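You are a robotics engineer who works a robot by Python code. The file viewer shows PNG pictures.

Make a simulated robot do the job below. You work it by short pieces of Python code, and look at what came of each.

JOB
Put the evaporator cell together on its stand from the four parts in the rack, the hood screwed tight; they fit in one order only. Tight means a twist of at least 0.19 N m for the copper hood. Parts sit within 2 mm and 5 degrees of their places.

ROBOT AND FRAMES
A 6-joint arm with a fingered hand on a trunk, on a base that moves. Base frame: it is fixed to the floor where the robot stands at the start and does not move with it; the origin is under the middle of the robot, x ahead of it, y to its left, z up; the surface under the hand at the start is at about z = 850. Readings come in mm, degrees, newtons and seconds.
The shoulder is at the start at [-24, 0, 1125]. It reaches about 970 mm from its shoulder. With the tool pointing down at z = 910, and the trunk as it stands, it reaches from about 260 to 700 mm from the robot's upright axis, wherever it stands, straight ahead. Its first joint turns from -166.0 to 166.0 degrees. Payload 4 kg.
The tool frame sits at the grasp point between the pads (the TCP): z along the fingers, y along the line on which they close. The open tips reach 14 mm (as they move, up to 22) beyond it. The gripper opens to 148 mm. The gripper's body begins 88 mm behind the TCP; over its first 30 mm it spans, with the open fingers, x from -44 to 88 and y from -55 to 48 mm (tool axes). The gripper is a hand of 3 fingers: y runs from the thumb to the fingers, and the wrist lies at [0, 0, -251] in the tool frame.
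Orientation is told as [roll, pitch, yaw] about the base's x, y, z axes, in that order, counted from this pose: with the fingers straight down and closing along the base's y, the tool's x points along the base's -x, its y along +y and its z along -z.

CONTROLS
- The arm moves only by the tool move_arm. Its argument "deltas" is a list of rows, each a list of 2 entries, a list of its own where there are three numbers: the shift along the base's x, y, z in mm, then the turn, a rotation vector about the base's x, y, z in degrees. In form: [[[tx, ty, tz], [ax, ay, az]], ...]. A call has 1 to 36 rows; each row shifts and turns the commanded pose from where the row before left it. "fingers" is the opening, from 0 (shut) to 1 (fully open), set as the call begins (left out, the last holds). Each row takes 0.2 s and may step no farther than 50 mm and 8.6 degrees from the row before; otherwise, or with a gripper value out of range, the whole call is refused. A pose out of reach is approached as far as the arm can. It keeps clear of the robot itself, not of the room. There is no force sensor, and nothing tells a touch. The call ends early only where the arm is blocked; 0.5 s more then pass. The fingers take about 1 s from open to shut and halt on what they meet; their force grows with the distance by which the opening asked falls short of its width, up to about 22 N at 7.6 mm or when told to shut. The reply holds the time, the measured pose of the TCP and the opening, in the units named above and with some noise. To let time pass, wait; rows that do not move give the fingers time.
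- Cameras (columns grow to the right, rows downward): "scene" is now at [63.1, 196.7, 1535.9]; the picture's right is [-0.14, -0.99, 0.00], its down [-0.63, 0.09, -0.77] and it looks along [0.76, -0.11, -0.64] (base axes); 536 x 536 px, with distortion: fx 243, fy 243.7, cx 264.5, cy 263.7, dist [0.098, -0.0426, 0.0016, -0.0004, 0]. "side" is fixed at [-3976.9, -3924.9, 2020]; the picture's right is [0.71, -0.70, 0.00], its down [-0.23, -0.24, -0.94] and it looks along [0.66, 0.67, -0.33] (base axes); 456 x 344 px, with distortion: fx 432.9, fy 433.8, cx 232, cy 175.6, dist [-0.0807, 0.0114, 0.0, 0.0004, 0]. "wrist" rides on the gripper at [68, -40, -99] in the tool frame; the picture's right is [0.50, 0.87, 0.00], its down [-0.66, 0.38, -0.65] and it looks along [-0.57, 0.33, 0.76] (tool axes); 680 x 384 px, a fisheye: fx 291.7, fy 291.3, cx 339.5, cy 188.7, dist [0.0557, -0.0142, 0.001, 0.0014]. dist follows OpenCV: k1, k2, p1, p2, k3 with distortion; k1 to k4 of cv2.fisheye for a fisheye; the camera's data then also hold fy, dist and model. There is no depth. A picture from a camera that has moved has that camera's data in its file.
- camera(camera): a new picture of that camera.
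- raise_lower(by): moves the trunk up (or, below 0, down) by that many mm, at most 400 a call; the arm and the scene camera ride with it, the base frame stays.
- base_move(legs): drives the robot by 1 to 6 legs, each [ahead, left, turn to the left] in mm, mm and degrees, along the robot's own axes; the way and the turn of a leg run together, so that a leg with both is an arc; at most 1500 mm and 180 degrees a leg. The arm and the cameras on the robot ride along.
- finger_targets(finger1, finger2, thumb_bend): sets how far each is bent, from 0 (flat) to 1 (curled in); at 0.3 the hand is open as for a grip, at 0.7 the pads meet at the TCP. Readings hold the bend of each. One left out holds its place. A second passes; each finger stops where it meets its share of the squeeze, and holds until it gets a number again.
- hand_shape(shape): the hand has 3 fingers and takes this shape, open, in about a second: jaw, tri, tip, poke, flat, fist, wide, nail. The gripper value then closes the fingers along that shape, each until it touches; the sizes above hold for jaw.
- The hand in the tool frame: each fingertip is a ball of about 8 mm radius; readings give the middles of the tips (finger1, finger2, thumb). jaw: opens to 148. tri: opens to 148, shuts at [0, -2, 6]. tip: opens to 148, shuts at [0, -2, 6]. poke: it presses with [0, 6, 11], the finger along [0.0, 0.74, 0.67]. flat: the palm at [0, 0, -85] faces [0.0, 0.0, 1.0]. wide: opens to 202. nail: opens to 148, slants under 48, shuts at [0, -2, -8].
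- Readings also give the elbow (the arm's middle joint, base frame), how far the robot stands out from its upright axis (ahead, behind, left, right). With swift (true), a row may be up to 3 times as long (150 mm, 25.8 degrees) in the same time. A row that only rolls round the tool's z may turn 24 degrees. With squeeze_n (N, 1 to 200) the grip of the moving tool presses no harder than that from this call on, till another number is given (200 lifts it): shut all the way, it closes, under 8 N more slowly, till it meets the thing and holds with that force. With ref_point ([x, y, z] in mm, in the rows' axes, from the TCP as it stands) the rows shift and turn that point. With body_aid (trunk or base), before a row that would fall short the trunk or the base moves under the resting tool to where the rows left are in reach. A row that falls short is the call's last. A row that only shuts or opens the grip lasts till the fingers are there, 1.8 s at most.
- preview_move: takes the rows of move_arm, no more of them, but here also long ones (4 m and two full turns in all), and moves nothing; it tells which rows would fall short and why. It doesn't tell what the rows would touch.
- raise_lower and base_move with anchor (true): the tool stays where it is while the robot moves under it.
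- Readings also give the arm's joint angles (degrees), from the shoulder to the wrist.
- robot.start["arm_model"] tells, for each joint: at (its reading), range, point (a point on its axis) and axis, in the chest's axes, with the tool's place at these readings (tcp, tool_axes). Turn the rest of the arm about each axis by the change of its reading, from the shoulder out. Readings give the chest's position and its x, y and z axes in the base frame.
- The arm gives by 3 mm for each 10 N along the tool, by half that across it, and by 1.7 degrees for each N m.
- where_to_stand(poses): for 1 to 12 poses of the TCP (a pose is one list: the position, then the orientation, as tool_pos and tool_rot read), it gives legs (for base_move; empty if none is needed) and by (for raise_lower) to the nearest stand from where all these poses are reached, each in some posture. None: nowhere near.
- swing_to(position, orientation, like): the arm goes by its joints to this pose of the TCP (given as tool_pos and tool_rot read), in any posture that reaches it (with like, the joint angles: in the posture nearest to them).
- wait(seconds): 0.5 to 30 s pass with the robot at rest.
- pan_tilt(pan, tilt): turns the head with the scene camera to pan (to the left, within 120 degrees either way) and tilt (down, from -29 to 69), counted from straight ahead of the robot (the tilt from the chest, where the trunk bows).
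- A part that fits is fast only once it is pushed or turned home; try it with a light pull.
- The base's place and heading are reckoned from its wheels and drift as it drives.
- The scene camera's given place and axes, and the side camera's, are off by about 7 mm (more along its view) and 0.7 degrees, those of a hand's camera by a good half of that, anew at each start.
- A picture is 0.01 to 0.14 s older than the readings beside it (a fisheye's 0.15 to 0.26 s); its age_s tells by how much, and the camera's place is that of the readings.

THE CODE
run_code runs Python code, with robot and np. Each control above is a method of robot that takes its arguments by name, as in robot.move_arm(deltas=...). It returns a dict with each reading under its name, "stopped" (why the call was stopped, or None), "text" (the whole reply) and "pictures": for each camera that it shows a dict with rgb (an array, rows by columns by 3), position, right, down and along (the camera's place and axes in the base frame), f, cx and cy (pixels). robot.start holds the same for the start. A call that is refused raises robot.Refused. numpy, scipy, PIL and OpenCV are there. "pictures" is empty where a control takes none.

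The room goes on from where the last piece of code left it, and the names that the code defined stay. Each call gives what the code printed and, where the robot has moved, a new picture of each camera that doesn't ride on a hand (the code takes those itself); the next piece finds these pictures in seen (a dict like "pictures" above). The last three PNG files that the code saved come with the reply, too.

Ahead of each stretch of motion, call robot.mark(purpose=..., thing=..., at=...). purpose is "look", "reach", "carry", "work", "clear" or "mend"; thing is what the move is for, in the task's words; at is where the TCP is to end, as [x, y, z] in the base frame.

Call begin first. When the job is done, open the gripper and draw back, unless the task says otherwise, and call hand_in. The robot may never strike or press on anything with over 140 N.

Request:
begin()

```text
The code runs in /workdir/runs/start0.
time: 0.0
tool_pos: [397.2, -93.7, 1166.5]
tool_rot: [0.0, 0.0, 0.0]
grip_width: 147.9
shape: jaw
bend: [0.3, 0.3, 0.3]
fingertips: [[71.6, 41.3, 5.9], [-71.5, 41.3, 6.4], [0.0, -81.2, 6.0]]
joint angles: [14.0, 0.9, 0.0, 100.1, 1.9, 71.7, -104.5]
elbow: [67.4, -10.8, 1486.9]
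trunk travel left (down, up): [-275.0, 42.0]
robot x, y, heading: [-4.1, 0.1, -0.1]
stands out: [479.0, 278.0, 346.0, 260.0]
chest position: [-54.2, -0.1, 1128.5]
chest axes: [[0.9912, 0.0, -0.1322], [0.0, 1.0, 0.0], [0.1322, 0.0, 0.9912]]
head pan, tilt: [-8.3, 39.4]
at 0 s; pictures: scene, side
```

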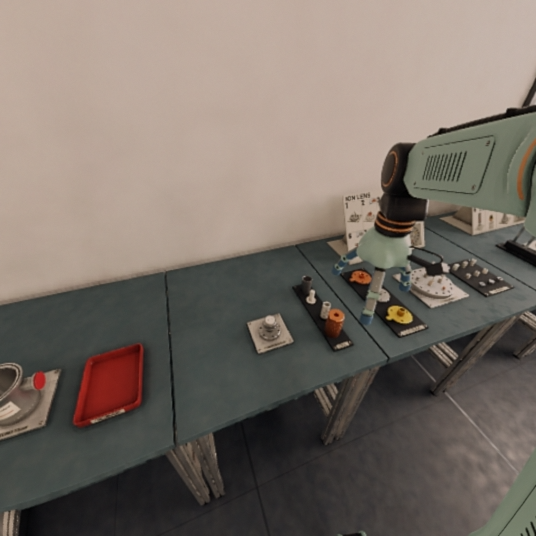

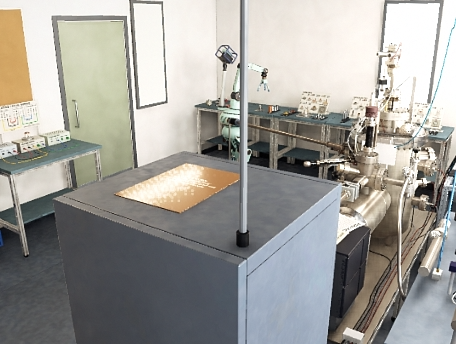

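```python
import cv2, numpy as np
from PIL import Image
print(robot.start.keys())
for k,v in robot.start.items():
    if k not in('pictures','text'): print(k, v)
r=robot.camera(camera='scene')
p=r['pictures']['scene']
print({k:v for k,v in p.items() if k!='rgb'})
def crop(img,x0,y0,x1,y1,s,name):
    im=Image.fromarray(img[y0:y1,x0:x1]).resize(((x1-x0)*s,(y1-y0)*s),Image.BICUBIC); im.save(name)
crop(p['rgb'],230,240,380,370,7,'a.png')
S0=p
r=robot.camera(camera='wrist')
p=r['pictures']['wrist']
print({k:v for k,v in p.items() if k!='rgb'})
W0=p
crop(p['rgb'],0,0,680,384,2,'b.png')
```

```text
dict_keys(['stopped', 'text', 'time', 'tool_pos', 'tool_rot', 'grip_width', 'shape', 'bend', 'fingertips', 'joint angles', 'elbow', 'trunk travel left (down, up)', 'robot x, y, heading', 'stands out', 'chest position', 'chest axes', 'head pan, tilt', 'pictures', 'arm_model'])
stopped None
time 0.0
tool_pos [397.2, -93.7, 1166.5]
tool_rot [0.0, 0.0, 0.0]
grip_width 147.9
shape jaw
bend [0.3, 0.3, 0.3]
fingertips [[71.6, 41.3, 5.9], [-71.5, 41.3, 6.4], [0.0, -81.2, 6.0]]
joint angles [14.0, 0.9, 0.0, 100.1, 1.9, 71.7, -104.5]
elbow [67.4, -10.8, 1486.9]
trunk travel left (down, up) [-275.0, 42.0]
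robot x, y, heading [-4.1, 0.1, -0.1]
stands out [479.0, 278.0, 346.0, 260.0]
chest position [-54.2, -0.1, 1128.5]
chest axes [[0.9912, 0.0, -0.1322], [0.0, 1.0, 0.0], [0.1322, 0.0, 0.9912]]
head pan, tilt [-8.3, 39.4]
arm_model {'at': [14.05, 0.85, 0.0, 100.08, 1.93, 71.69, -104.54], 'range': [[-164.0, 164.0], [-84.0, 118.0], [0.0, 0.0], [2.0, 147.0], [-164.0, 164.0], [-115.0, 115.0], [-172.0, 172.0]], 'point': [[30.0, 0.0, -167.5], [30.0, 0.0, 0.0], [31.6, -0.4, 112.3], [72.3, -10.6, 373.8], [184.6, -38.7, 390.1], [408.5, -94.7, 345.6], [417.7, -94.7, 276.2]], 'axis': [[0.0, 0.0, -1.0], [0.2427, 0.9701, 0.0], [0.0, 0.0, 0.0], [0.2427, 0.9701, 0.0], [0.9525, -0.2383, -0.1897], [0.2488, 0.968, 0.0331], [0.1324, -0.0001, -0.9912]], 'slides': [False, False, False, False, False, False, False], 'tcp': [441.6, -94.7, 97.1], 'tool_axes': [[-0.9912, -0.0001, -0.1324], [-0.0001, 1.0, -0.0001], [0.1324, -0.0001, -0.9912]]}
{'position': array([  63.1,  196.7, 1535.9]), 'right': array([-0.1447, -0.9895,  0.    ]), 'down': array([-0.6287,  0.0919, -0.7722]), 'along': array([ 0.7641, -0.1117, -0.6354]), 'f': 243.0, 'cx': 264.5, 'cy': 263.7, 'fy': 243.7, 'dist': array([ 0.098 , -0.0426,  0.0016, -0.0004,  0.    ]), 'model': 'radial', 'age_s': 0.036}
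{'position': array([ 329.4, -133.6, 1266.5]), 'right': array([-4.999e-01,  8.661e-01,  1.000e-04]), 'down': array([0.6559, 0.3785, 0.653 ]), 'along': array([ 0.5655,  0.3265, -0.7573]), 'f': 291.7, 'cx': 339.5, 'cy': 188.7, 'fy': 291.3, 'dist': array([ 0.0557, -0.0142,  0.001 ,  0.0014]), 'model': 'fisheye', 'age_s': 0.216}
at 0 s; pictures: a.png, b.png
```

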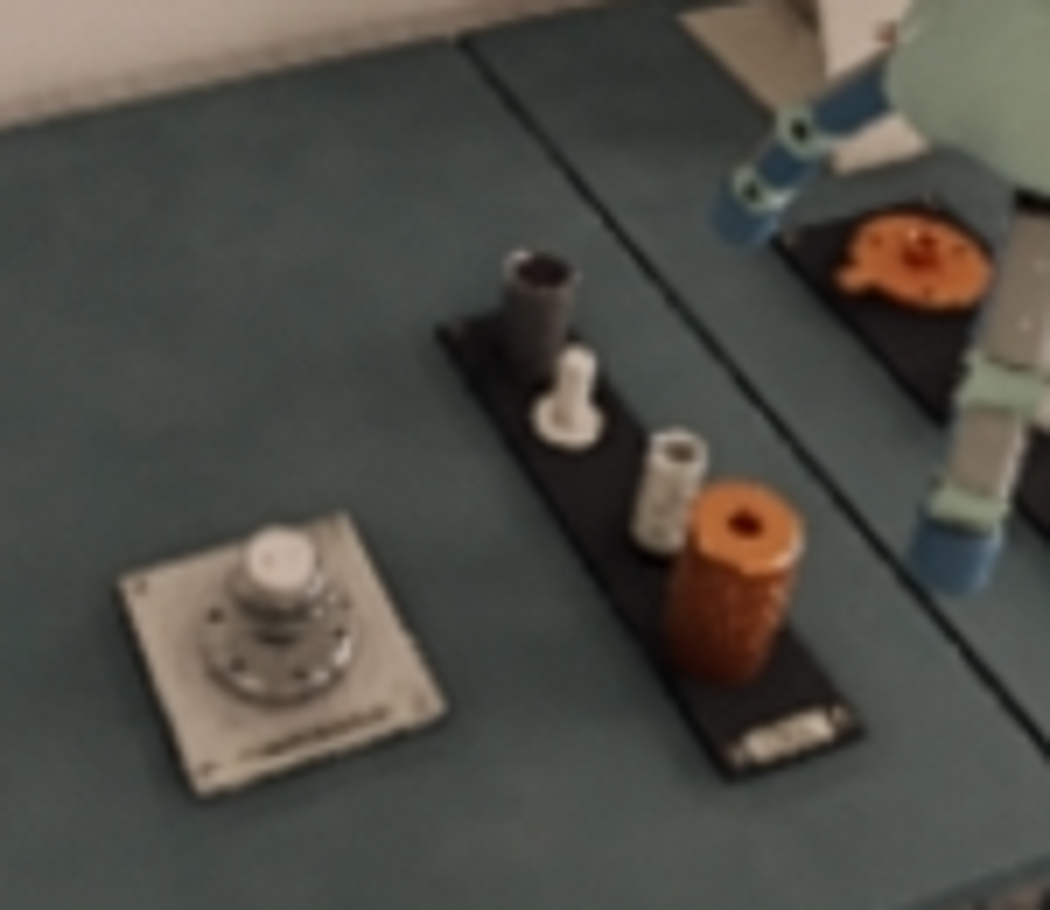

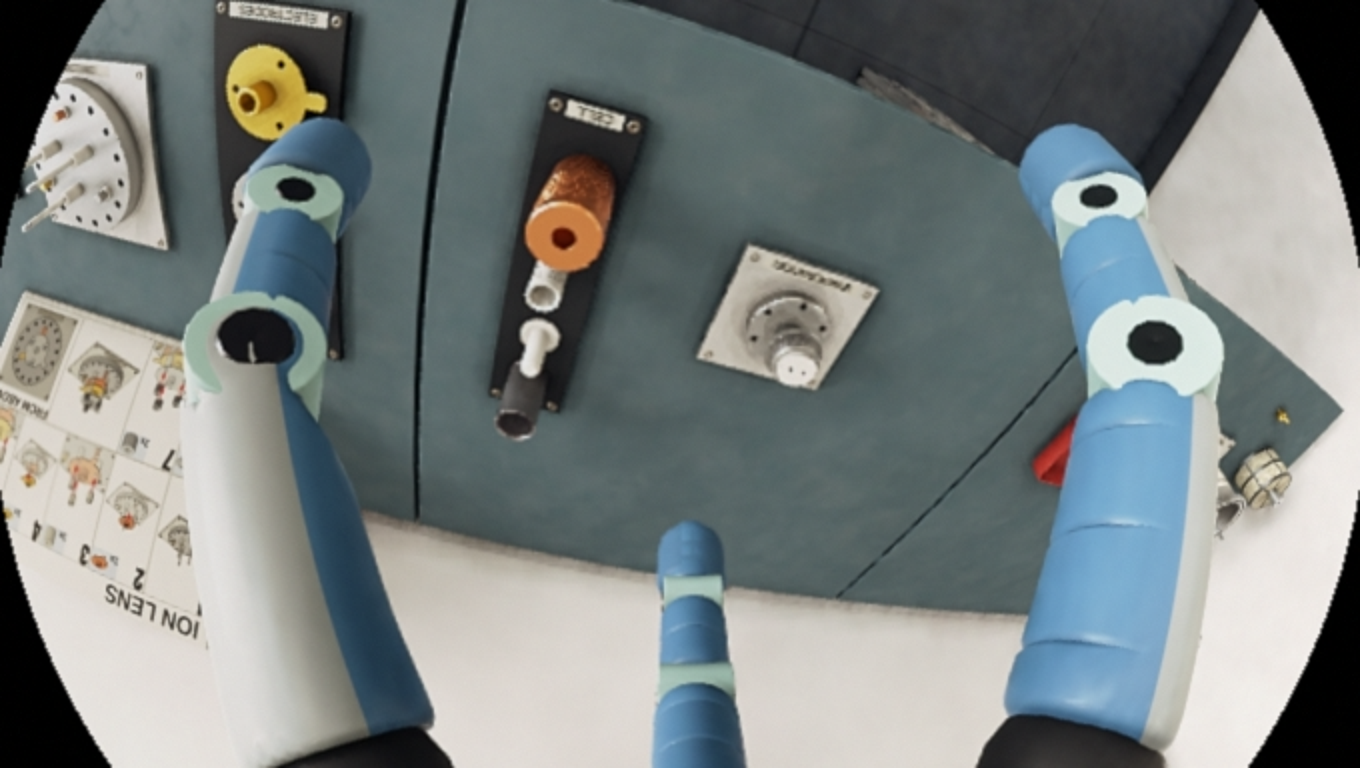

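```python
from scipy.spatial.transform import Rotation as Rot
from scipy.optimize import least_squares
def KD(p): return np.array([[p['f'],0,p['cx']],[0,p['fy'],p['cy']],[0,0,1.]]), np.array(p['dist'],float)
def Rm(p):
    R=np.array([p['right'],p['down'],p['along']],float); u,s,vt=np.linalg.svd(R); return u@vt
def ray(p,u,v):
    K,D=KD(p); pt=np.array([[[u,v]]],float)
    if p['model']=='fisheye': q=cv2.fisheye.undistortPoints(pt,K,D)[0,0]
    else: q=cv2.undistortPointsIter(pt,K,D,None,None,(3,100,1e-9))[0,0]
    d=Rm(p).T@np.array([q[0],q[1],1.]); return d/np.linalg.norm(d)
def proj(p,X):
    X=np.atleast_2d(np.array(X,float)); K,D=KD(p)
    c=(X-np.array(p['position']))@Rm(p).T
    if p['model']=='fisheye':
        r=np.hypot(c[:,0],c[:,1])+1e-12; th=np.arctan2(r,c[:,2])
        td=th*(1+D[0]*th**2+D[1]*th**4+D[2]*th**6+D[3]*th**8)
        return np.c_[K[0,0]*td*c[:,0]/r+K[0,2],K[1,1]*td*c[:,1]/r+K[1,2]]
    return cv2.projectPoints(c.reshape(-1,1,3),np.zeros(3),np.zeros(3),K,D)[0].reshape(-1,2)
def onz(p,u,v,z):
    d=ray(p,u,v); o=np.array(p['position'],float); return o+d*(z-o[2])/d[2]
def tri(obs):
    A=np.zeros((3,3));b=np.zeros(3)
    for p,u,v in obs:
        d=ray(p,u,v);M=np.eye(3)-np.outer(d,d);A+=M;b+=M@np.array(p['position'])
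    X=np.linalg.solve(A,b)
    return X,[np.round(proj(p,X)[0]-[u,v],1) for p,u,v in obs]
np.set_printoptions(precision=2,suppress=True,linewidth=160)
def sc(x,y): return (S0,230+(x+.5)/7-.5,240+(y+.5)/7-.5)
def wc(x,y): return (W0,(x+.5)/2-.5,(y+.5)/2-.5)
for n,a,b in [('hood',(746,522),(563,238)),('white tube',(678,448),(543,294)),('pin',(578,355),(531,368)),('dark',(541,268),(516,423)),('stand',(280,555),(796,369)),
 ('plate c1',(203,795),(879,288)),('plate c2',(447,710),(749,244)),('plate c3',(345,513),(698,356)),('rack1',(730,778),(649,119)),('rack2',(862,735),(550,90)),('rack3',(437,330),(560,411))]:
    print(n,*tri([sc(*a),wc(*b)]))
crop(W0['rgb'],225,35,455,235,5,'b.png')
```

```text
hood [ 536.43 -110.26  897.79] [array([0.6, 1. ]), array([-0.3,  2.4])]
white tube [ 601.67 -103.74  876.73] [array([0.3, 0.8]), array([-0.4,  1.8])]
pin [695.49 -82.5  854.85] [array([-0., -0.]), array([ 0., -0.])]
dark [747.51 -74.   876.17] [array([-0. , -0.5]), array([ 0.4, -0.9])]
stand [552.19 107.99 894.06] [array([0.2, 0.6]), array([-0.3,  1.1])]
plate c1 [472.71 154.18 836.78] [array([0.4, 0.9]), array([-0.3,  1.5])]
plate c2 [503.47  34.42 826.05] [array([0.6, 1.2]), array([-0.3,  2.4])]
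plate c3 [629.26  59.93 822.58] [array([0.1, 0.4]), array([-0.2,  0.7])]
rack1 [454.74 -88.08 819.5 ] [array([1.6, 1.8]), array([0.1, 4.3])]
rack2 [ 475.75 -165.63  803.33] [array([2.1, 2. ]), array([0.6, 5.2])]
rack3 [778.67 -25.85 804.55] [array([-0.1, -0.8]), array([ 0.5, -1.3])]
at 0 s; pictures: b.png
```

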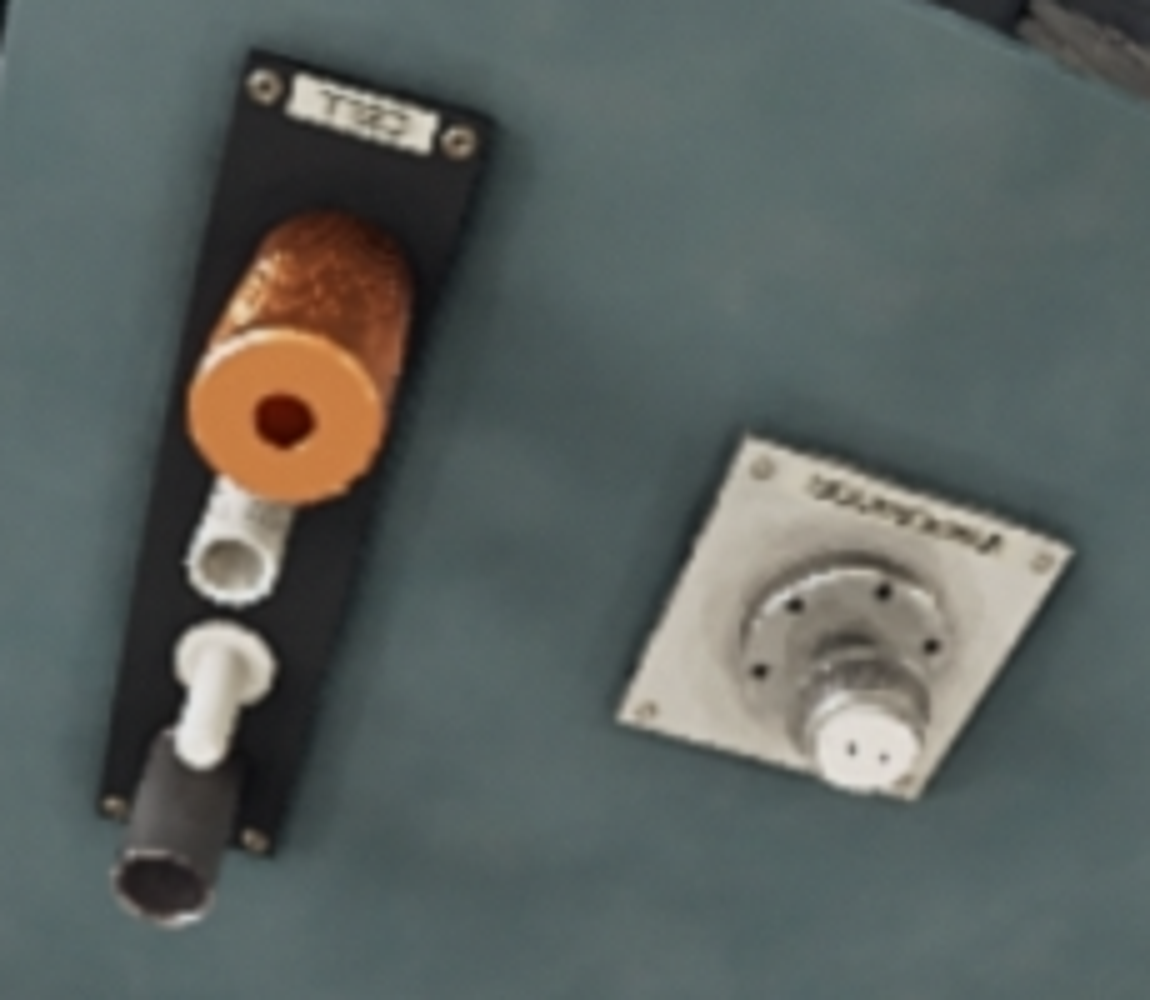

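```python
def avg(cam,n=8):
    ps=[robot.camera(camera=cam)['pictures'][cam] for i in range(n)]
    p=dict(ps[-1]); p['rgb']=np.mean([q['rgb'].astype(float) for q in ps],0).round().astype(np.uint8)
    for k in('position','right','down','along'): p[k]=np.mean([q[k] for q in ps],0)
    p['spread']=np.std([q['position'] for q in ps],0)
    return p
def crop(img,x0,y0,x1,y1,s,name,rot=False,gam=1.0):
    a=img[y0:y1,x0:x1]
    if gam!=1: a=(255*(a/255.)**gam).astype(np.uint8)
    im=Image.fromarray(a).resize(((x1-x0)*s,(y1-y0)*s),Image.LANCZOS)
    if rot: im=im.rotate(180)
    im.save(name)
S0=avg('scene'); W0=avg('wrist'); print(S0['spread'],W0['spread'])
crop(S0['rgb'],285,268,360,355,12,'a.png',gam=0.8)
crop(W0['rgb'],235,70,320,230,7,'b.png',rot=True,gam=0.8)
for n,(u,v) in dict(e1=(0,513),e2=(175,446),e3=(388,362),e4=(535,305),b1=(165,272),b2=(296,245)).items(): print(n,onz(S0,u,v,850))
for n,(u,v) in dict(l1=(203,505),l2=(222,494),l3=(326,446),l4=(435,395)).items(): print(n,onz(S0,u,v,0))
for n,a,b in [('plate c1',(203,795),(879,288)),('plate c2',(447,710),(749,244)),('plate c3',(345,513),(698,356)),('rack1',(730,778),(649,119)),('rack2',(862,735),(550,90)),('rack3',(437,330),(560,411))]:
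    print(n,onz(*sc(*a),855),onz(*wc(*b),855))
```

```text
[0. 0. 0.] [0. 0. 0.]
e1 [203.95 701.71 850.  ]
e2 [275.06 371.06 850.  ]
e3 [ 391.03 -215.59  850.  ]
e4 [ 526.15 -835.43  850.  ]
b1 [894.67 497.92 850.  ]
b2 [1007.69  -97.08  850.  ]
l1 [301.72 435.1    0.  ]
l2 [324.39 352.18   0.  ]
l3 [ 423.98 -173.07    0.  ]
l4 [ 577.21 -885.63   -0.  ]
plate c1 [464.97 156.01 855.  ] [464.07 140.38 855.  ]
plate c2 [489.89  41.95 855.  ] [488.17  21.46 855.  ]
plate c3 [605.34  66.21 855.  ] [605.7   45.21 855.  ]
rack1 [441.55 -71.52 855.  ] [439.25 -94.87 855.  ]
rack2 [ 453.91 -136.6   855.  ] [ 452.88 -166.    855.  ]
rack3 [725.17  -9.83 855.  ] [733.59 -37.19 855.  ]
at 0 s; pictures: a.png, b.png
```

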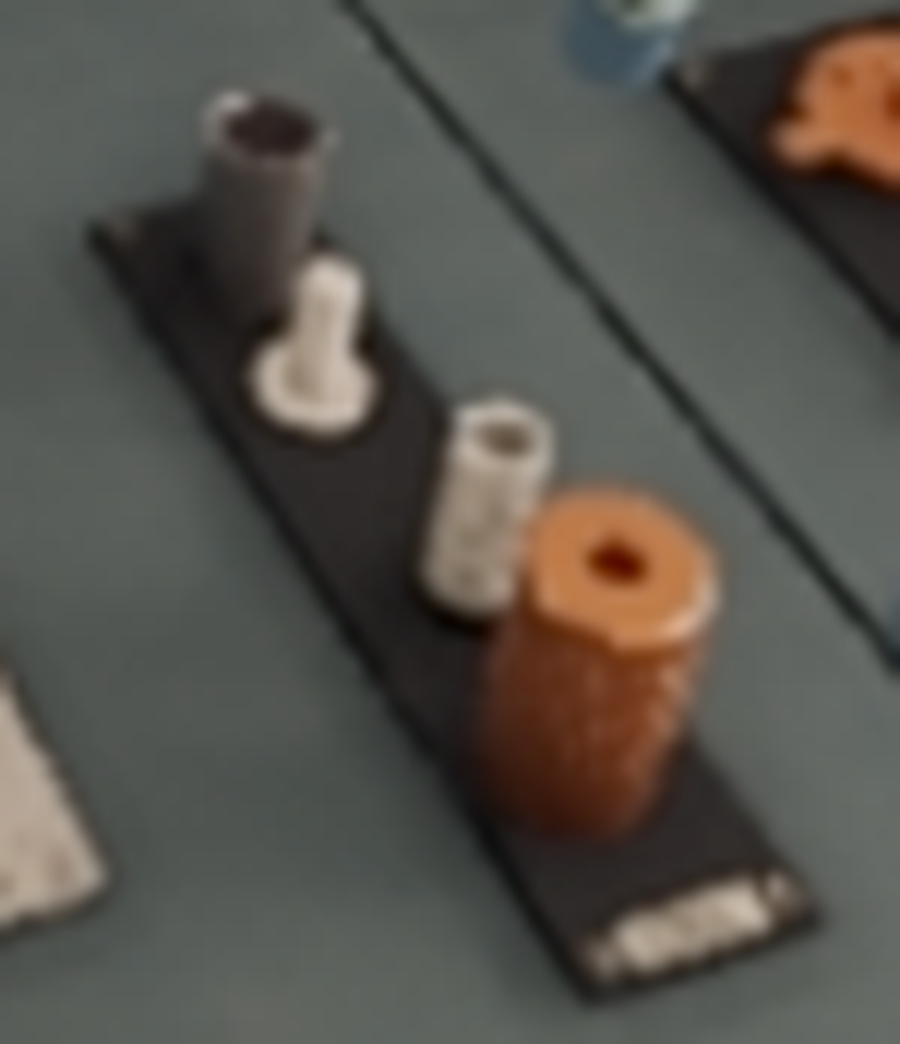

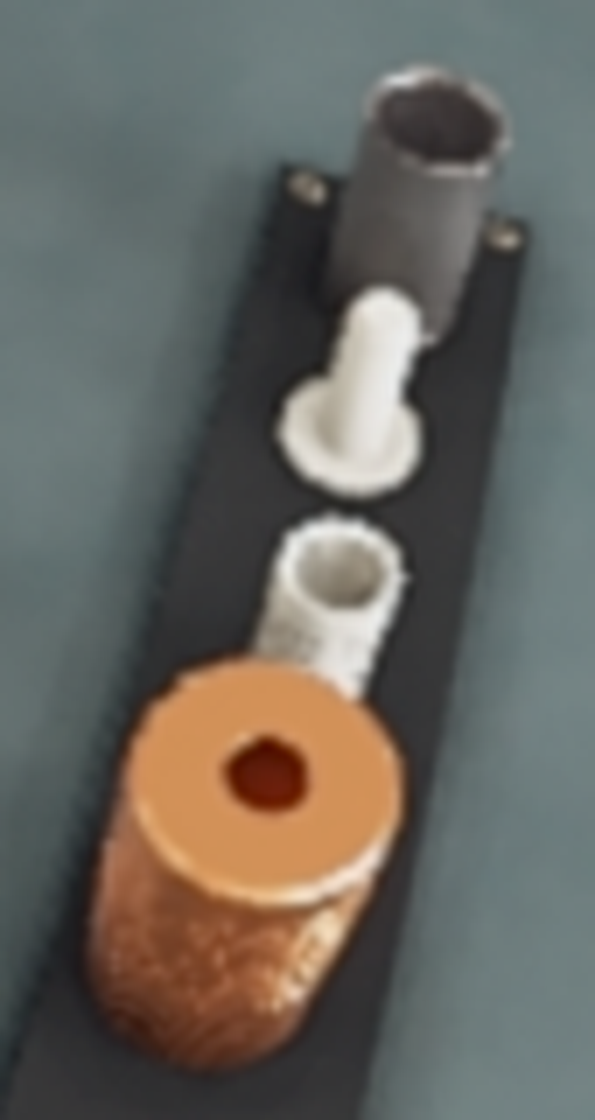

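```python
R0=np.diag([-1.,1,-1])
def rpy2R(rpy): return Rot.from_euler('xyz',rpy,degrees=True).as_matrix()@R0
def R2rpy(R): return Rot.from_matrix(R@R0.T).as_euler('xyz',degrees=True)
AM=robot.start['arm_model']
def fk(q,chest_p,chest_ax,pts=False):
    T=np.eye(4); P=[]
    for i in range(7):
        a=np.array(AM['axis'][i]); pnt=np.array(AM['point'][i])
        P.append(T[:3,:3]@pnt+T[:3,3])
        if np.linalg.norm(a)<.5: continue
        R=Rot.from_rotvec(a/np.linalg.norm(a)*np.radians(q[i]-AM['at'][i])).as_matrix()
        M=np.eye(4);M[:3,:3]=R;M[:3,3]=pnt-R@pnt;T=T@M
    C=np.array(chest_ax).T
    p=C@(T[:3,:3]@np.array(AM['tcp'])+T[:3,3])+chest_p
    R=C@T[:3,:3]@np.array(AM['tool_axes']).T
    if pts: return p,R,[C@x+chest_p for x in P]
    return p,R
def ik(p,R,q0,cp,ca):
    idx=[0,1,3,4,5,6]
    def f(x):
        q=np.zeros(7);q[idx]=x;pp,RR=fk(q,cp,ca)
        return np.r_[pp-p,200*Rot.from_matrix(RR@R.T).as_rotvec()]
    s=least_squares(f,np.array(q0,float)[idx]);q=np.zeros(7);q[idx]=s.x
    return q,np.linalg.norm(s.fun)
st=robot.start
cp=np.array(st['chest position']);ca=st['chest axes']
print(fk(st['joint angles'],cp,ca))
def horiz(yaw,down,xup):
    z=np.array([np.cos(np.radians(yaw))*np.cos(np.radians(down)),np.sin(np.radians(yaw))*np.cos(np.radians(down)),-np.sin(np.radians(down))])
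    x=np.array([0,0,1.])-z*z[2];x/=np.linalg.norm(x);x*=xup
    return np.c_[x,np.cross(z,x),z]
for dx in(0,50,80):
    print('dx',dx)
    for n,p,R,q0 in [('shield',[705,-65,905],rpy2R([0,0,-139]),[5,40,0,40,0,90,40]),('shield hi',[705,-65,1000],rpy2R([0,0,-139]),[5,40,0,40,0,90,40]),('stand',[535,90,1080],rpy2R([0,0,-139]),[5,20,0,70,0,90,40]),
      ('cr pick',[650,-75,885],horiz(-26,25,1),[0,30,0,120,30,-50,0]),('cr place',[535,90,1000],horiz(10,-25,-1),[0,30,0,130,0,-90,0]),('cr place2',[535,90,1000],horiz(-26,-25,-1),[-30,30,0,130,0,-90,0])]:
        q,e=ik(np.array(p),R,q0,cp+[dx,0,0],ca); print(n,q,round(e,1))
print(robot.where_to_stand(poses=[[705,-65,905,0,0,-139],[705,-65,1000,0,0,-139],[535,90,1080,0,0,-139],[650,-75,885,*R2rpy(horiz(-26,25,1))],[535,90,1000,*R2rpy(horiz(10,-25,-1))]]))
```

```text
(array([ 396.28,  -94.55, 1165.86]), array([[-1., -0., -0.],
       [-0.,  1., -0.],
       [ 0., -0., -1.]]))
dx 0
shield [ 5.16 74.18  0.   12.08  0.68 84.91 43.84] 5.6
shield hi [ 5.25 66.72  0.   12.08  0.69 90.94 43.84] 12.0
stand [-9.69 24.59  0.   79.34 -1.37 68.58 59.12] 0.0
cr pick [ -2.93  47.4    0.   107.1   35.16 -49.97  78.38] 0.0
cr place [  -7.93   58.59    0.    123.18   -2.87 -124.25  -91.66] 0.0
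cr place2 [ -26.38   59.73    0.    112.48   50.76 -117.03  -93.17] 0.0
dx 50
shield [ 5.54 55.49  0.   50.73  0.8  66.22 43.19] 0.0
shield hi [ 5.65 50.31  0.   45.14  0.76 76.99 43.24] 0.0
stand [-10.68  17.13   0.    91.58  -1.57  63.82  60.28] 0.0
cr pick [ -3.26  44.69   0.   117.01  32.52 -56.02  83.27] 0.0
cr place [  -9.17   59.67    0.    130.68   -1.82 -132.82  -91.94] 0.0
cr place2 [ -29.68   59.5     0.    119.94   57.26 -121.48  -86.63] 0.0
dx 80
shield [ 5.8  49.46  0.   63.13  0.88 59.85 42.81] 0.0
shield hi [ 5.91 43.33  0.   58.78  0.82 70.33 42.87] 0.0
stand [-11.37  12.92   0.    98.13  -1.7   61.5   61.09] 0.0
cr pick [ -3.5   43.47   0.   122.6   31.33 -59.77  85.94] 0.0
cr place [ -10.11   60.98    0.    134.81   -0.81 -138.27  -91.81] 0.0
cr place2 [ -32.04   59.81    0.    124.     62.05 -123.63  -82.13] 0.0
{'stopped': None, 'text': 'legs: [[150.0, -150.0, 0.0], [0.0, 0.0, 15.0]]\nby: -200.0', 'legs': [[150.0, -150.0, 0.0], [0.0, 0.0, 15.0]], 'by': -200.0, 'pictures': {}}
at 0 s; pictures: scene, side
```

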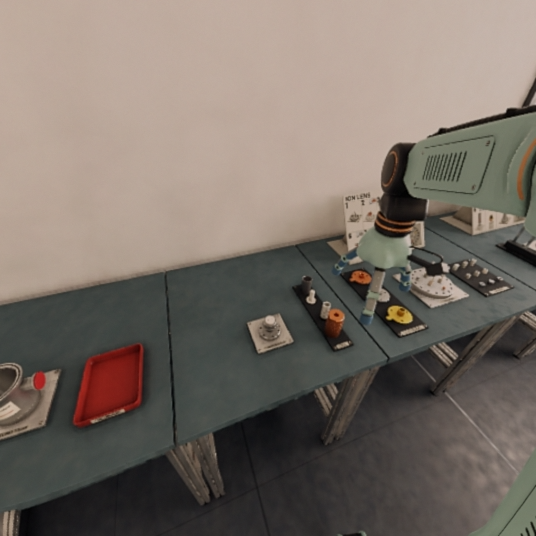

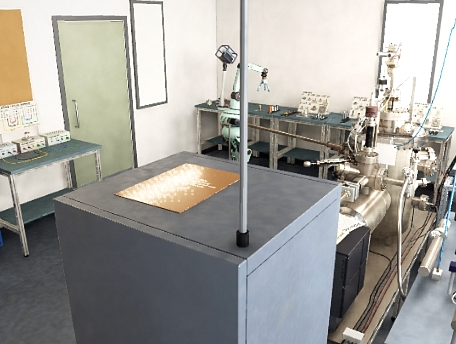

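```python
b=onz(W0,393.5,160,866); print('stand flange centre',b)
for z in (900,910,920,930): print(z,onz(W0,397.8,184.3,z))
print('heater',[onz(W0,271.2,147.7,z) for z in(900,910,920)])
print('cruc base',onz(W0,269.6,167.7,858),[onz(W0,265.0,184,z) for z in(890,900,910)])
print('shield',[onz(W0,257.5,211.5,z) for z in(905,915,925)])
print('hood',[onz(W0,281.5,118,z) for z in(925,935,945)], onz(W0,290,93,855))
def horiz2(yaw,down,ang):
    # ang: direction in the tool's xy plane (deg) that points up
    H=horiz(yaw,down,1)
    return H@Rot.from_euler('z',-ang,degrees=True).as_matrix()
for dx in(30,60):
  for dz in (0,-100,-200):
    print('dx',dx,'dz',dz)
    L=[('shield',[705,-70,905],rpy2R([0,0,-139]),[5,40,0,40,0,90,40]),('shield hi',[690,-50,1000],rpy2R([0,0,-139]),[5,40,0,40,0,90,40]),('cr pick',[645,-80,882],horiz2(-26,18,-120),[0,30,0,120,30,-50,-100])]
    for yw in(-26,10,40): L.append(('cr place%d'%yw,[535,90,980],horiz2(yw,-15,60),[0,30,0,130,0,-90,0]))
    for n,p,R,q0 in L:
        q,e=ik(np.array(p),R,q0,cp+[dx,0,dz],ca); print('  ',n,q.round(0),round(e,1))
side=robot.camera(camera='side')['pictures']['side']
crop(side['rgb'],205,35,305,185,7,'a.png')
```

```text
stand flange centre [527.31  86.06 866.  ]
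900 [546.49 103.22 900.  ]
910 [540.56  96.76 910.  ]
920 [534.64  90.3  920.  ]
930 [528.72  83.83 930.  ]
heater [array([ 583.77, -105.62,  900.  ]), array([ 576.83, -106.38,  910.  ]), array([ 569.89, -107.14,  920.  ])]
cruc base [653.72 -89.21 858.  ] [array([665.08, -87.04, 890.  ]), array([656.16, -88.28, 900.  ]), array([647.25, -89.52, 910.  ])]
shield [array([720.17, -78.5 , 905.  ]), array([709.36, -80.02, 915.  ]), array([698.55, -81.55, 925.  ])]
hood [array([ 516.43, -113.21,  925.  ]), array([ 510.95, -113.81,  935.  ]), array([ 505.48, -114.4 ,  945.  ])] [ 509.73 -114.99  855.  ]
dx 30 dz 0
   shield [ 6. 61.  0. 39.  1. 72. 43.] 0.0
   shield hi [ 4. 51.  0. 43.  1. 78. 45.] 0.0
   cr pick [  -3.   50.    0.  114.   31.  -65. -155.] 0.0
   cr place-26 [ -30.   56.    0.  121.   56. -110.   31.] 0.0
   cr place10 [  -9.   56.    0.  132.   -2. -121.   28.] 0.0
   cr place40 [  10.   55.    0.  124.  -51. -110.   26.] 0.0
dx 30 dz -100
   shield [ 6. 57.  0. 30.  1. 85. 43.] 0.0
   shield hi [ 4. 55.  0. 19.  1. 98. 45.] 0.0
   cr pick [  -3.   35.    0.  119.   34.  -56. -161.] 0.0
   cr place-26 [ -31.   40.    0.  128.   55. -105.   23.] 0.0
   cr place10 [  -9.   37.    0.  141.   -1. -111.   29.] 0.0
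   cr place40 [  10.   38.    0.  131.  -50. -104.   33.] 0.0
dx 30 dz -200
   shield [  6.  58.   0.  12.   1. 100.  43.] 10.3
   shield hi [  5.  51.   0.  12.   1. 105.  45.] 23.5
   cr pick [  -3.   21.    0.  120.   41.  -46. -171.] 0.0
   cr place-26 [-32.  24.   0. 131.  54. -98.  12.] 0.0
   cr place10 [ -9.  18.   0. 144.  -1. -94.  29.] 0.0
   cr place40 [ 11.  21.   0. 134. -48. -95.  44.] 0.0
dx 60 dz 0
   shield [ 6. 53.  0. 55.  1. 64. 43.] 0.0
   shield hi [ 5. 44.  0. 57.  1. 71. 44.] 0.0
   cr pick [  -3.   49.    0.  120.   30.  -69. -153.] 0.0
   cr place-26 [ -33.   56.    0.  125.   60. -112.   35.] 0.0
   cr place10 [ -10.   57.    0.  137.   -1. -126.   28.] 0.0
   cr place40 [  11.   55.    0.  128.  -54. -113.   22.] 0.0
dx 60 dz -100
   shield [ 6. 48.  0. 50.  1. 75. 43.] 0.0
   shield hi [ 5. 42.  0. 45.  1. 86. 44.] 0.0
   cr pick [  -4.   33.    0.  125.   33.  -60. -159.] 0.0
   cr place-26 [ -34.   39.    0.  133.   58. -108.   26.] 0.0
   cr place10 [ -10.   38.    0.  146.   -0. -116.   29.] 0.0
   cr place40 [  11.   38.    0.  136.  -51. -107.   30.] 0.0
dx 60 dz -200
   shield [ 6. 48.  0. 33.  1. 92. 43.] 0.0
   shield hi [  5.  50.   0.  12.   1. 109.  45.] 5.9
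   cr pick [  -4.   18.    0.  126.   39.  -48. -169.] 0.0
   cr place-26 [ -35.   22.    0.  136.   57. -100.   14.] 0.0
   cr place10 [-10.  16.   0. 149.   0. -98.  29.] 0.0
   cr place40 [ 12.  19.   0. 140. -49. -97.  42.] 0.0
at 0 s; pictures: a.png
```

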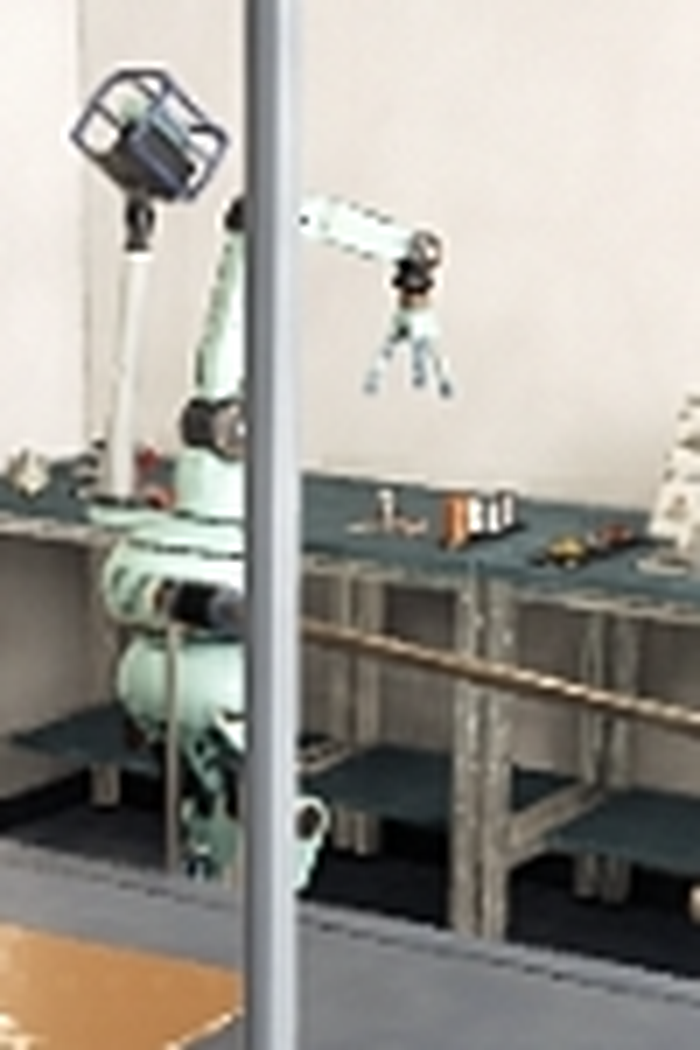

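```python
VIEWS=[]
def rd(r): return np.array(r['tool_pos'],float), rpy2R(r['tool_rot'])
def show(r):
    print('t',r['time'],'pos',r['tool_pos'],'rot',r['tool_rot'],'w',r['grip_width'],'stop',r['stopped'],'q',r['joint angles'],'bend',r['bend'])
def look(name,n=6,cam='wrist'):
    rs=[robot.camera(camera=cam) for i in range(n)]
    ps=[r['pictures'][cam] for r in rs]
    p=dict(ps[-1]); use=ps[1:] if n>2 else ps
    p['rgb']=np.mean([q['rgb'].astype(float) for q in use],0).round().astype(np.uint8)
    for k in('position','right','down','along'): p[k]=np.mean([q[k] for q in use],0)
    p['tp']=np.mean([r['tool_pos'] for r in rs[1:]],0); p['tR']=Rot.from_matrix([rpy2R(r['tool_rot']) for r in rs[1:]]).mean().as_matrix()
    p['tsd']=np.std([r['tool_pos']+r['tool_rot'] for r in rs[1:]],0)
    p['tips']=np.mean([r['fingertips'] for r in rs[1:]],0); p['name']=name; p['r']={k:v for k,v in rs[-1].items() if k!='pictures'}
    V[name]=p; return p
V={}
V['s0']=look('s0')
CMD={}
def rows_path(pts,vmax=30,wmax=7.5,nmin=2,ease=True):
    # pts: [(p,R)...] first is the start. smooth path through them, eased
    P=np.array([p for p,R in pts],float); Rs=Rot.from_matrix([R for p,R in pts])
    from scipy.spatial.transform import Slerp
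    from scipy.interpolate import PchipInterpolator
    seg=[max(np.linalg.norm(P[i+1]-P[i])/vmax,np.degrees((Rs[i+1]*Rs[i].inv()).magnitude())/wmax,1e-3) for i in range(len(P)-1)]
    s=np.r_[0,np.cumsum(seg)]; f=PchipInterpolator(s,P); sl=Slerp(s,Rs)
    n=max(nmin,int(np.ceil(s[-1])))
    while True:
        w=np.ones(n)
        if ease and n>=4: w[0]=w[-1]=.45
        if ease and n>=7: w[0]=w[-1]=.35; w[1]=w[-2]=.75
        u=np.clip(np.r_[0,np.cumsum(w)]/w.sum()*s[-1],0,s[-1])
        if np.max(np.diff(u))<=1.001: break
        n+=1
    Q=f(u);RR=sl(u)
    return [[(Q[i+1]-Q[i]).tolist(),np.degrees((RR[i+1]*RR[i].inv()).as_rotvec()).tolist()] for i in range(n)]
def go(pts,vmax=30,wmax=7.5,nmin=2,ease=True,**kw):
    pts=[(np.array(p,float),R if np.ndim(R)==2 else rpy2R(R)) for p,R in pts]
    rows=rows_path([(CMD['p'],CMD['R'])]+pts,vmax,wmax,nmin,ease)
    assert len(rows)<=36,len(rows)
    r=robot.move_arm(deltas=rows,**kw)
    CMD['p'],CMD['R']=pts[-1]
    p,R=rd(r); show(r); print('   rows',len(rows),'err',p-CMD['p'],np.degrees(Rot.from_matrix(R@CMD['R'].T).as_rotvec()))
    if r['stopped']: print(r['text'])
    return r
robot.mark(purpose='reach',thing='heater',at=[578,-105,900])
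r=robot.base_move(legs=[[45,0,0]]); print(r['text'])
p=look('a0'); print(p['tp'],p['tsd'])
CMD['p'],CMD['R']=p['tp'].copy(),p['tR'].copy()
r=go([([525,-85,1060],[0,0,-45])],fingers=0.7)
print(r['text'])
p=look('a1'); print(p['tp'],p['tsd'],p['tips'])
crop(p['rgb'],0,0,680,384,2,'b.png')
```

```text
Traceback (most recent call last):
  File "code6", line 17, in <module>
    V['s0']=look('s0')
            ~~~~^^^^^^
  File "code6", line 12, in look
    p['tp']=np.mean([r['tool_pos'] for r in rs[1:]],0); p['tR']=Rot.from_matrix([rpy2R(r['tool_rot']) for r in rs[1:]]).mean().as_matrix()
                     ~^^^^^^^^^^^^
KeyError: 'tool_pos'
at 0 s; pictures: none, as the robot has not moved
```

```python
r=robot.camera(camera='wrist'); print(r.keys(), r['text'])
print([m for m in dir(robot) if not m.startswith('_')])
p=r['pictures']['wrist']
R=Rm(p); print(R, p['position'], p.keys())
```

```text
dict_keys(['stopped', 'text', 'taken', 'pictures']) taken
['Refused', 'start']
[[-0.5   0.87  0.  ]
 [ 0.66  0.38  0.65]
 [ 0.57  0.33 -0.76]] [ 329.4 -133.6 1266.5] dict_keys(['position', 'right', 'down', 'along', 'f', 'cx', 'cy', 'fy', 'dist', 'model', 'age_s', 'rgb'])
at 0 s; pictures: none, as the robot has not moved
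```

```python
c30,s30=np.cos(np.pi/6),.5; tl=np.radians(40.77)
MR=np.array([[s30,c30,0],[-np.cos(tl)*c30,np.cos(tl)*s30,-np.sin(tl)],[-np.sin(tl)*c30,np.sin(tl)*s30,np.cos(tl)]]) # rows: cam axes in tool
MP=np.array([68.4,-39.5,-99.3])
def look(name,n=6,cam='wrist'):
    ps=[robot.camera(camera=cam)['pictures'][cam] for i in range(n)]
    p=dict(ps[-1]); use=ps[2:] if n>3 else ps
    p['rgb']=np.mean([q['rgb'].astype(float) for q in use],0).round().astype(np.uint8)
    for k in('position','right','down','along'): p[k]=np.mean([q[k] for q in use],0)
    p['sd']=np.std([q['position'] for q in ps],0)
    if cam=='wrist':
        p['tR']=Rm(p).T@MR; p['tp']=p['position']-p['tR']@MP
    p['name']=name; V[name]=p; return p
p=look('s0'); print(p['tp'],R2rpy(p['tR']))
robot.mark(purpose='reach',thing='heater',at=[578,-105,900])
r=robot.base_move(legs=[[45,0,0]]); print(r['text'])
p=look('a0'); print(p['tp'],R2rpy(p['tR']),p['sd'])
CMD['p'],CMD['R']=p['tp'].copy(),p['tR'].copy()
r=go([([525,-85,1060],[0,0,-45])],fingers=0.7)
print(r['text'])
p=look('a1'); print(p['tp'],R2rpy(p['tR']),p['sd'])
crop(p['rgb'],0,0,680,384,2,'b.png')
```

```text
[ 397.8  -94.1 1167.2] [ 0.01  0.   -0.01]
time: 1.3
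tool_pos: [444.4, -95.9, 1166.6]
tool_rot: [0.0, 0.0, 0.0]
grip_width: 147.9
shape: jaw
bend: [0.3, 0.3, 0.3]
fingertips: [[71.6, 41.3, 5.9], [-71.5, 41.3, 6.4], [0.0, -81.2, 6.0]]
joint angles: [14.0, 0.9, 0.0, 100.1, 1.9, 71.7, -104.5]
elbow: [114.6, -12.1, 1491.3]
trunk travel left (down, up): [-275.0, 42.0]
robot x, y, heading: [49.0, -2.7, -0.0]
stands out: [480.0, 277.0, 346.0, 260.0]
chest position: [-6.3, 0.0, 1129.8]
chest axes: [[0.9911, -0.0005, -0.1332], [0.0005, 1.0, 0.0], [0.1332, -0.0001, 0.9911]]
head pan, tilt: [-8.3, 39.5]
[ 444.79  -94.71 1167.4 ] [ 0.05 -0.05  0.01] [0. 0. 0.]
Traceback (most recent call last):
  File "code8", line 18, in <module>
    CMD['p'],CMD['R']=p['tp'].copy(),p['tR'].copy()
    ^^^
NameError: name 'CMD' is not defined
at 1 s; pictures: scene, side
```

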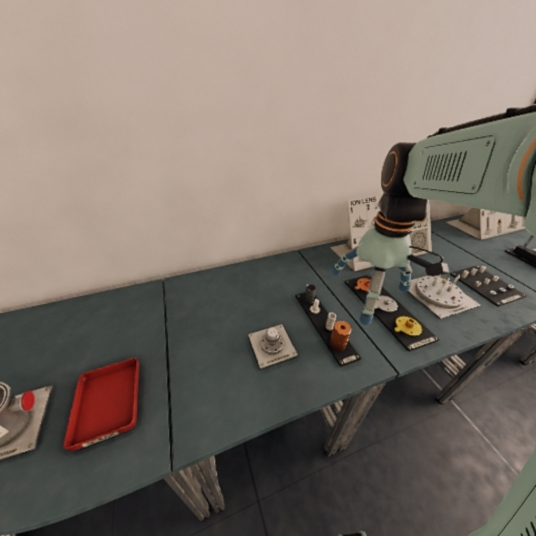

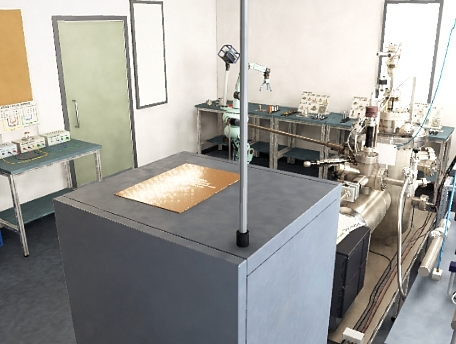

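```python
from scipy.spatial.transform import Slerp
from scipy.interpolate import PchipInterpolator
CMD={}
def rows_path(pts,vmax=30,wmax=7.5,nmin=2,ease=True):
    P=np.array([p for p,R in pts],float); Rs=Rot.from_matrix([R for p,R in pts])
    seg=[max(np.linalg.norm(P[i+1]-P[i])/vmax,np.degrees((Rs[i+1]*Rs[i].inv()).magnitude())/wmax,1e-3) for i in range(len(P)-1)]
    s=np.r_[0,np.cumsum(seg)]; f=PchipInterpolator(s,P); sl=Slerp(s,Rs)
    n=max(nmin,int(np.ceil(s[-1])))
    while True:
        w=np.ones(n)
        if ease and n>=4: w[0]=w[-1]=.45
        if ease and n>=7: w[0]=w[-1]=.35; w[1]=w[-2]=.75
        u=np.clip(np.r_[0,np.cumsum(w)]/w.sum()*s[-1],0,s[-1])
        if np.max(np.diff(u))<=1.001: break
        n+=1
    Q=f(u);RR=sl(u)
    return [[(Q[i+1]-Q[i]).tolist(),np.degrees((RR[i+1]*RR[i].inv()).as_rotvec()).tolist()] for i in range(n)]
def mk(pts): return [(np.array(p,float),R if np.ndim(R)==2 else rpy2R(R)) for p,R in pts]
def go(pts,vmax=30,wmax=7.5,nmin=2,ease=True,**kw):
    pts=mk(pts)
    rows=rows_path([(CMD['p'],CMD['R'])]+pts,vmax,wmax,nmin,ease)
    assert len(rows)<=36,len(rows)
    r=robot.move_arm(deltas=rows,**kw)
    CMD['p'],CMD['R']=pts[-1]
    p,R=rd(r); show(r); print('   rows',len(rows),'err',p-CMD['p'],np.degrees(Rot.from_matrix(R@CMD['R'].T).as_rotvec()))
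    if r['stopped']: print(r['text'])
    global LAST; LAST=r
    return r
def info(p): print(p['name'],'tp',p['tp'],'rpy',R2rpy(p['tR']),'vs cmd',p['tp']-CMD['p'],np.degrees(Rot.from_matrix(p['tR']@CMD['R'].T).as_rotvec()))
S1=look('S1',cam='scene')
CMD['p'],CMD['R']=V['a0']['tp'].copy(),rpy2R([0,0,0])
r=go([([525,-85,1060],[0,0,-45])],fingers=0.7)
print(r['text'])
p=look('a1'); info(p)
crop(p['rgb'],0,0,680,384,2,'b.png')
```

```text
t 3.2 pos [523.5, -85.3, 1058.8] rot [0.0, -0.3, -45.1] w 102.4 stop None q [10.1, 16.9, 0.0, 95.8, 1.3, 59.6, -55.6] bend [0.42, 0.42, 0.43]
   rows 8 err [-1.5 -0.3 -1.2] [-0.21 -0.21 -0.1 ]
time: 3.2
tool_pos: [523.5, -85.3, 1058.8]
tool_rot: [0.0, -0.3, -45.1]
grip_width: 102.4
shape: jaw
bend: [0.42, 0.42, 0.43]
fingertips: [[51.7, 29.9, 6.3], [-52.0, 29.3, 6.1], [0.2, -59.1, 5.7]]
joint angles: [10.1, 16.9, 0.0, 95.8, 1.3, 59.6, -55.6]
elbow: [212.0, -27.9, 1452.1]
joints allow a turn about the tool's z of: [220.0, -110.0]
trunk travel left (down, up): [-275.0, 42.0]
robot x, y, heading: [49.2, -2.7, -0.0]
stands out: [557.0, 278.0, 346.0, 260.0]
chest position: [-7.7, 0.2, 1129.9]
chest axes: [[0.9912, -0.0005, -0.1321], [0.0005, 1.0, -0.0001], [0.1321, 0.0, 0.9912]]
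head pan, tilt: [-8.3, 39.4]
a1 tp [ 523.52  -84.58 1059.24] rpy [ -0.02  -0.21 -45.05] vs cmd [-1.48  0.42 -0.76] [-0.17 -0.14 -0.05]
at 3 s; pictures: scene, side, b.png
```

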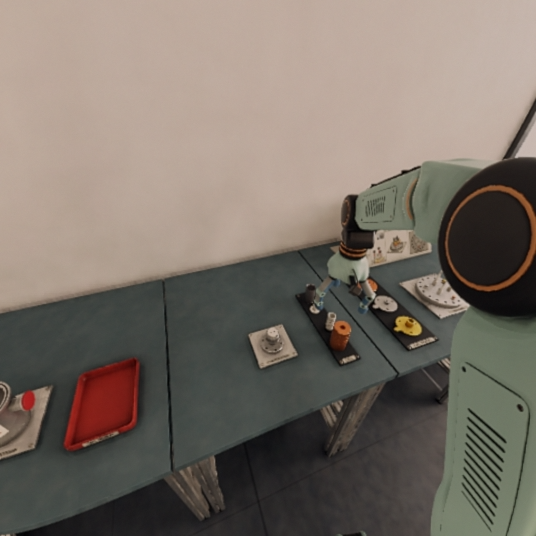

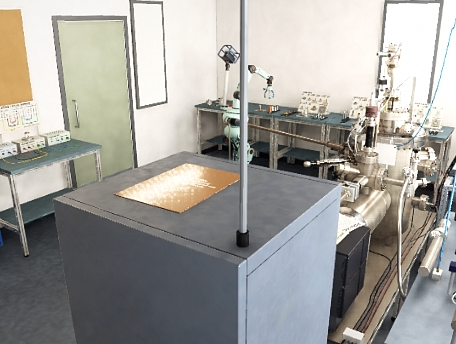

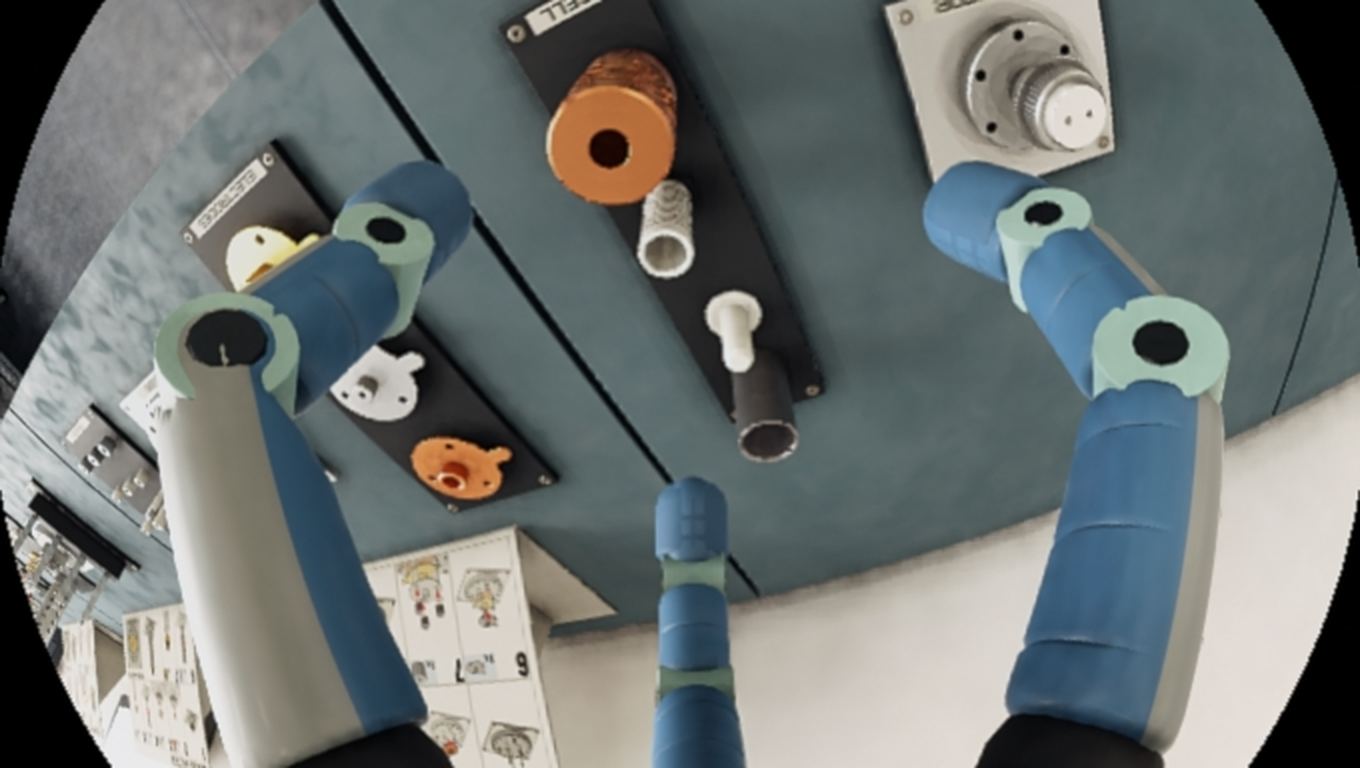

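```python
p=V['a1']
crop(p['rgb'],245,0,425,240,5,'a.png')
crop(p['rgb'],435,0,565,95,9,'b.png')
crop(V['a0']['rgb'],225,0,465,210,5,'c.png')
```

```text
at 3 s; pictures: a.png, b.png, c.png
```

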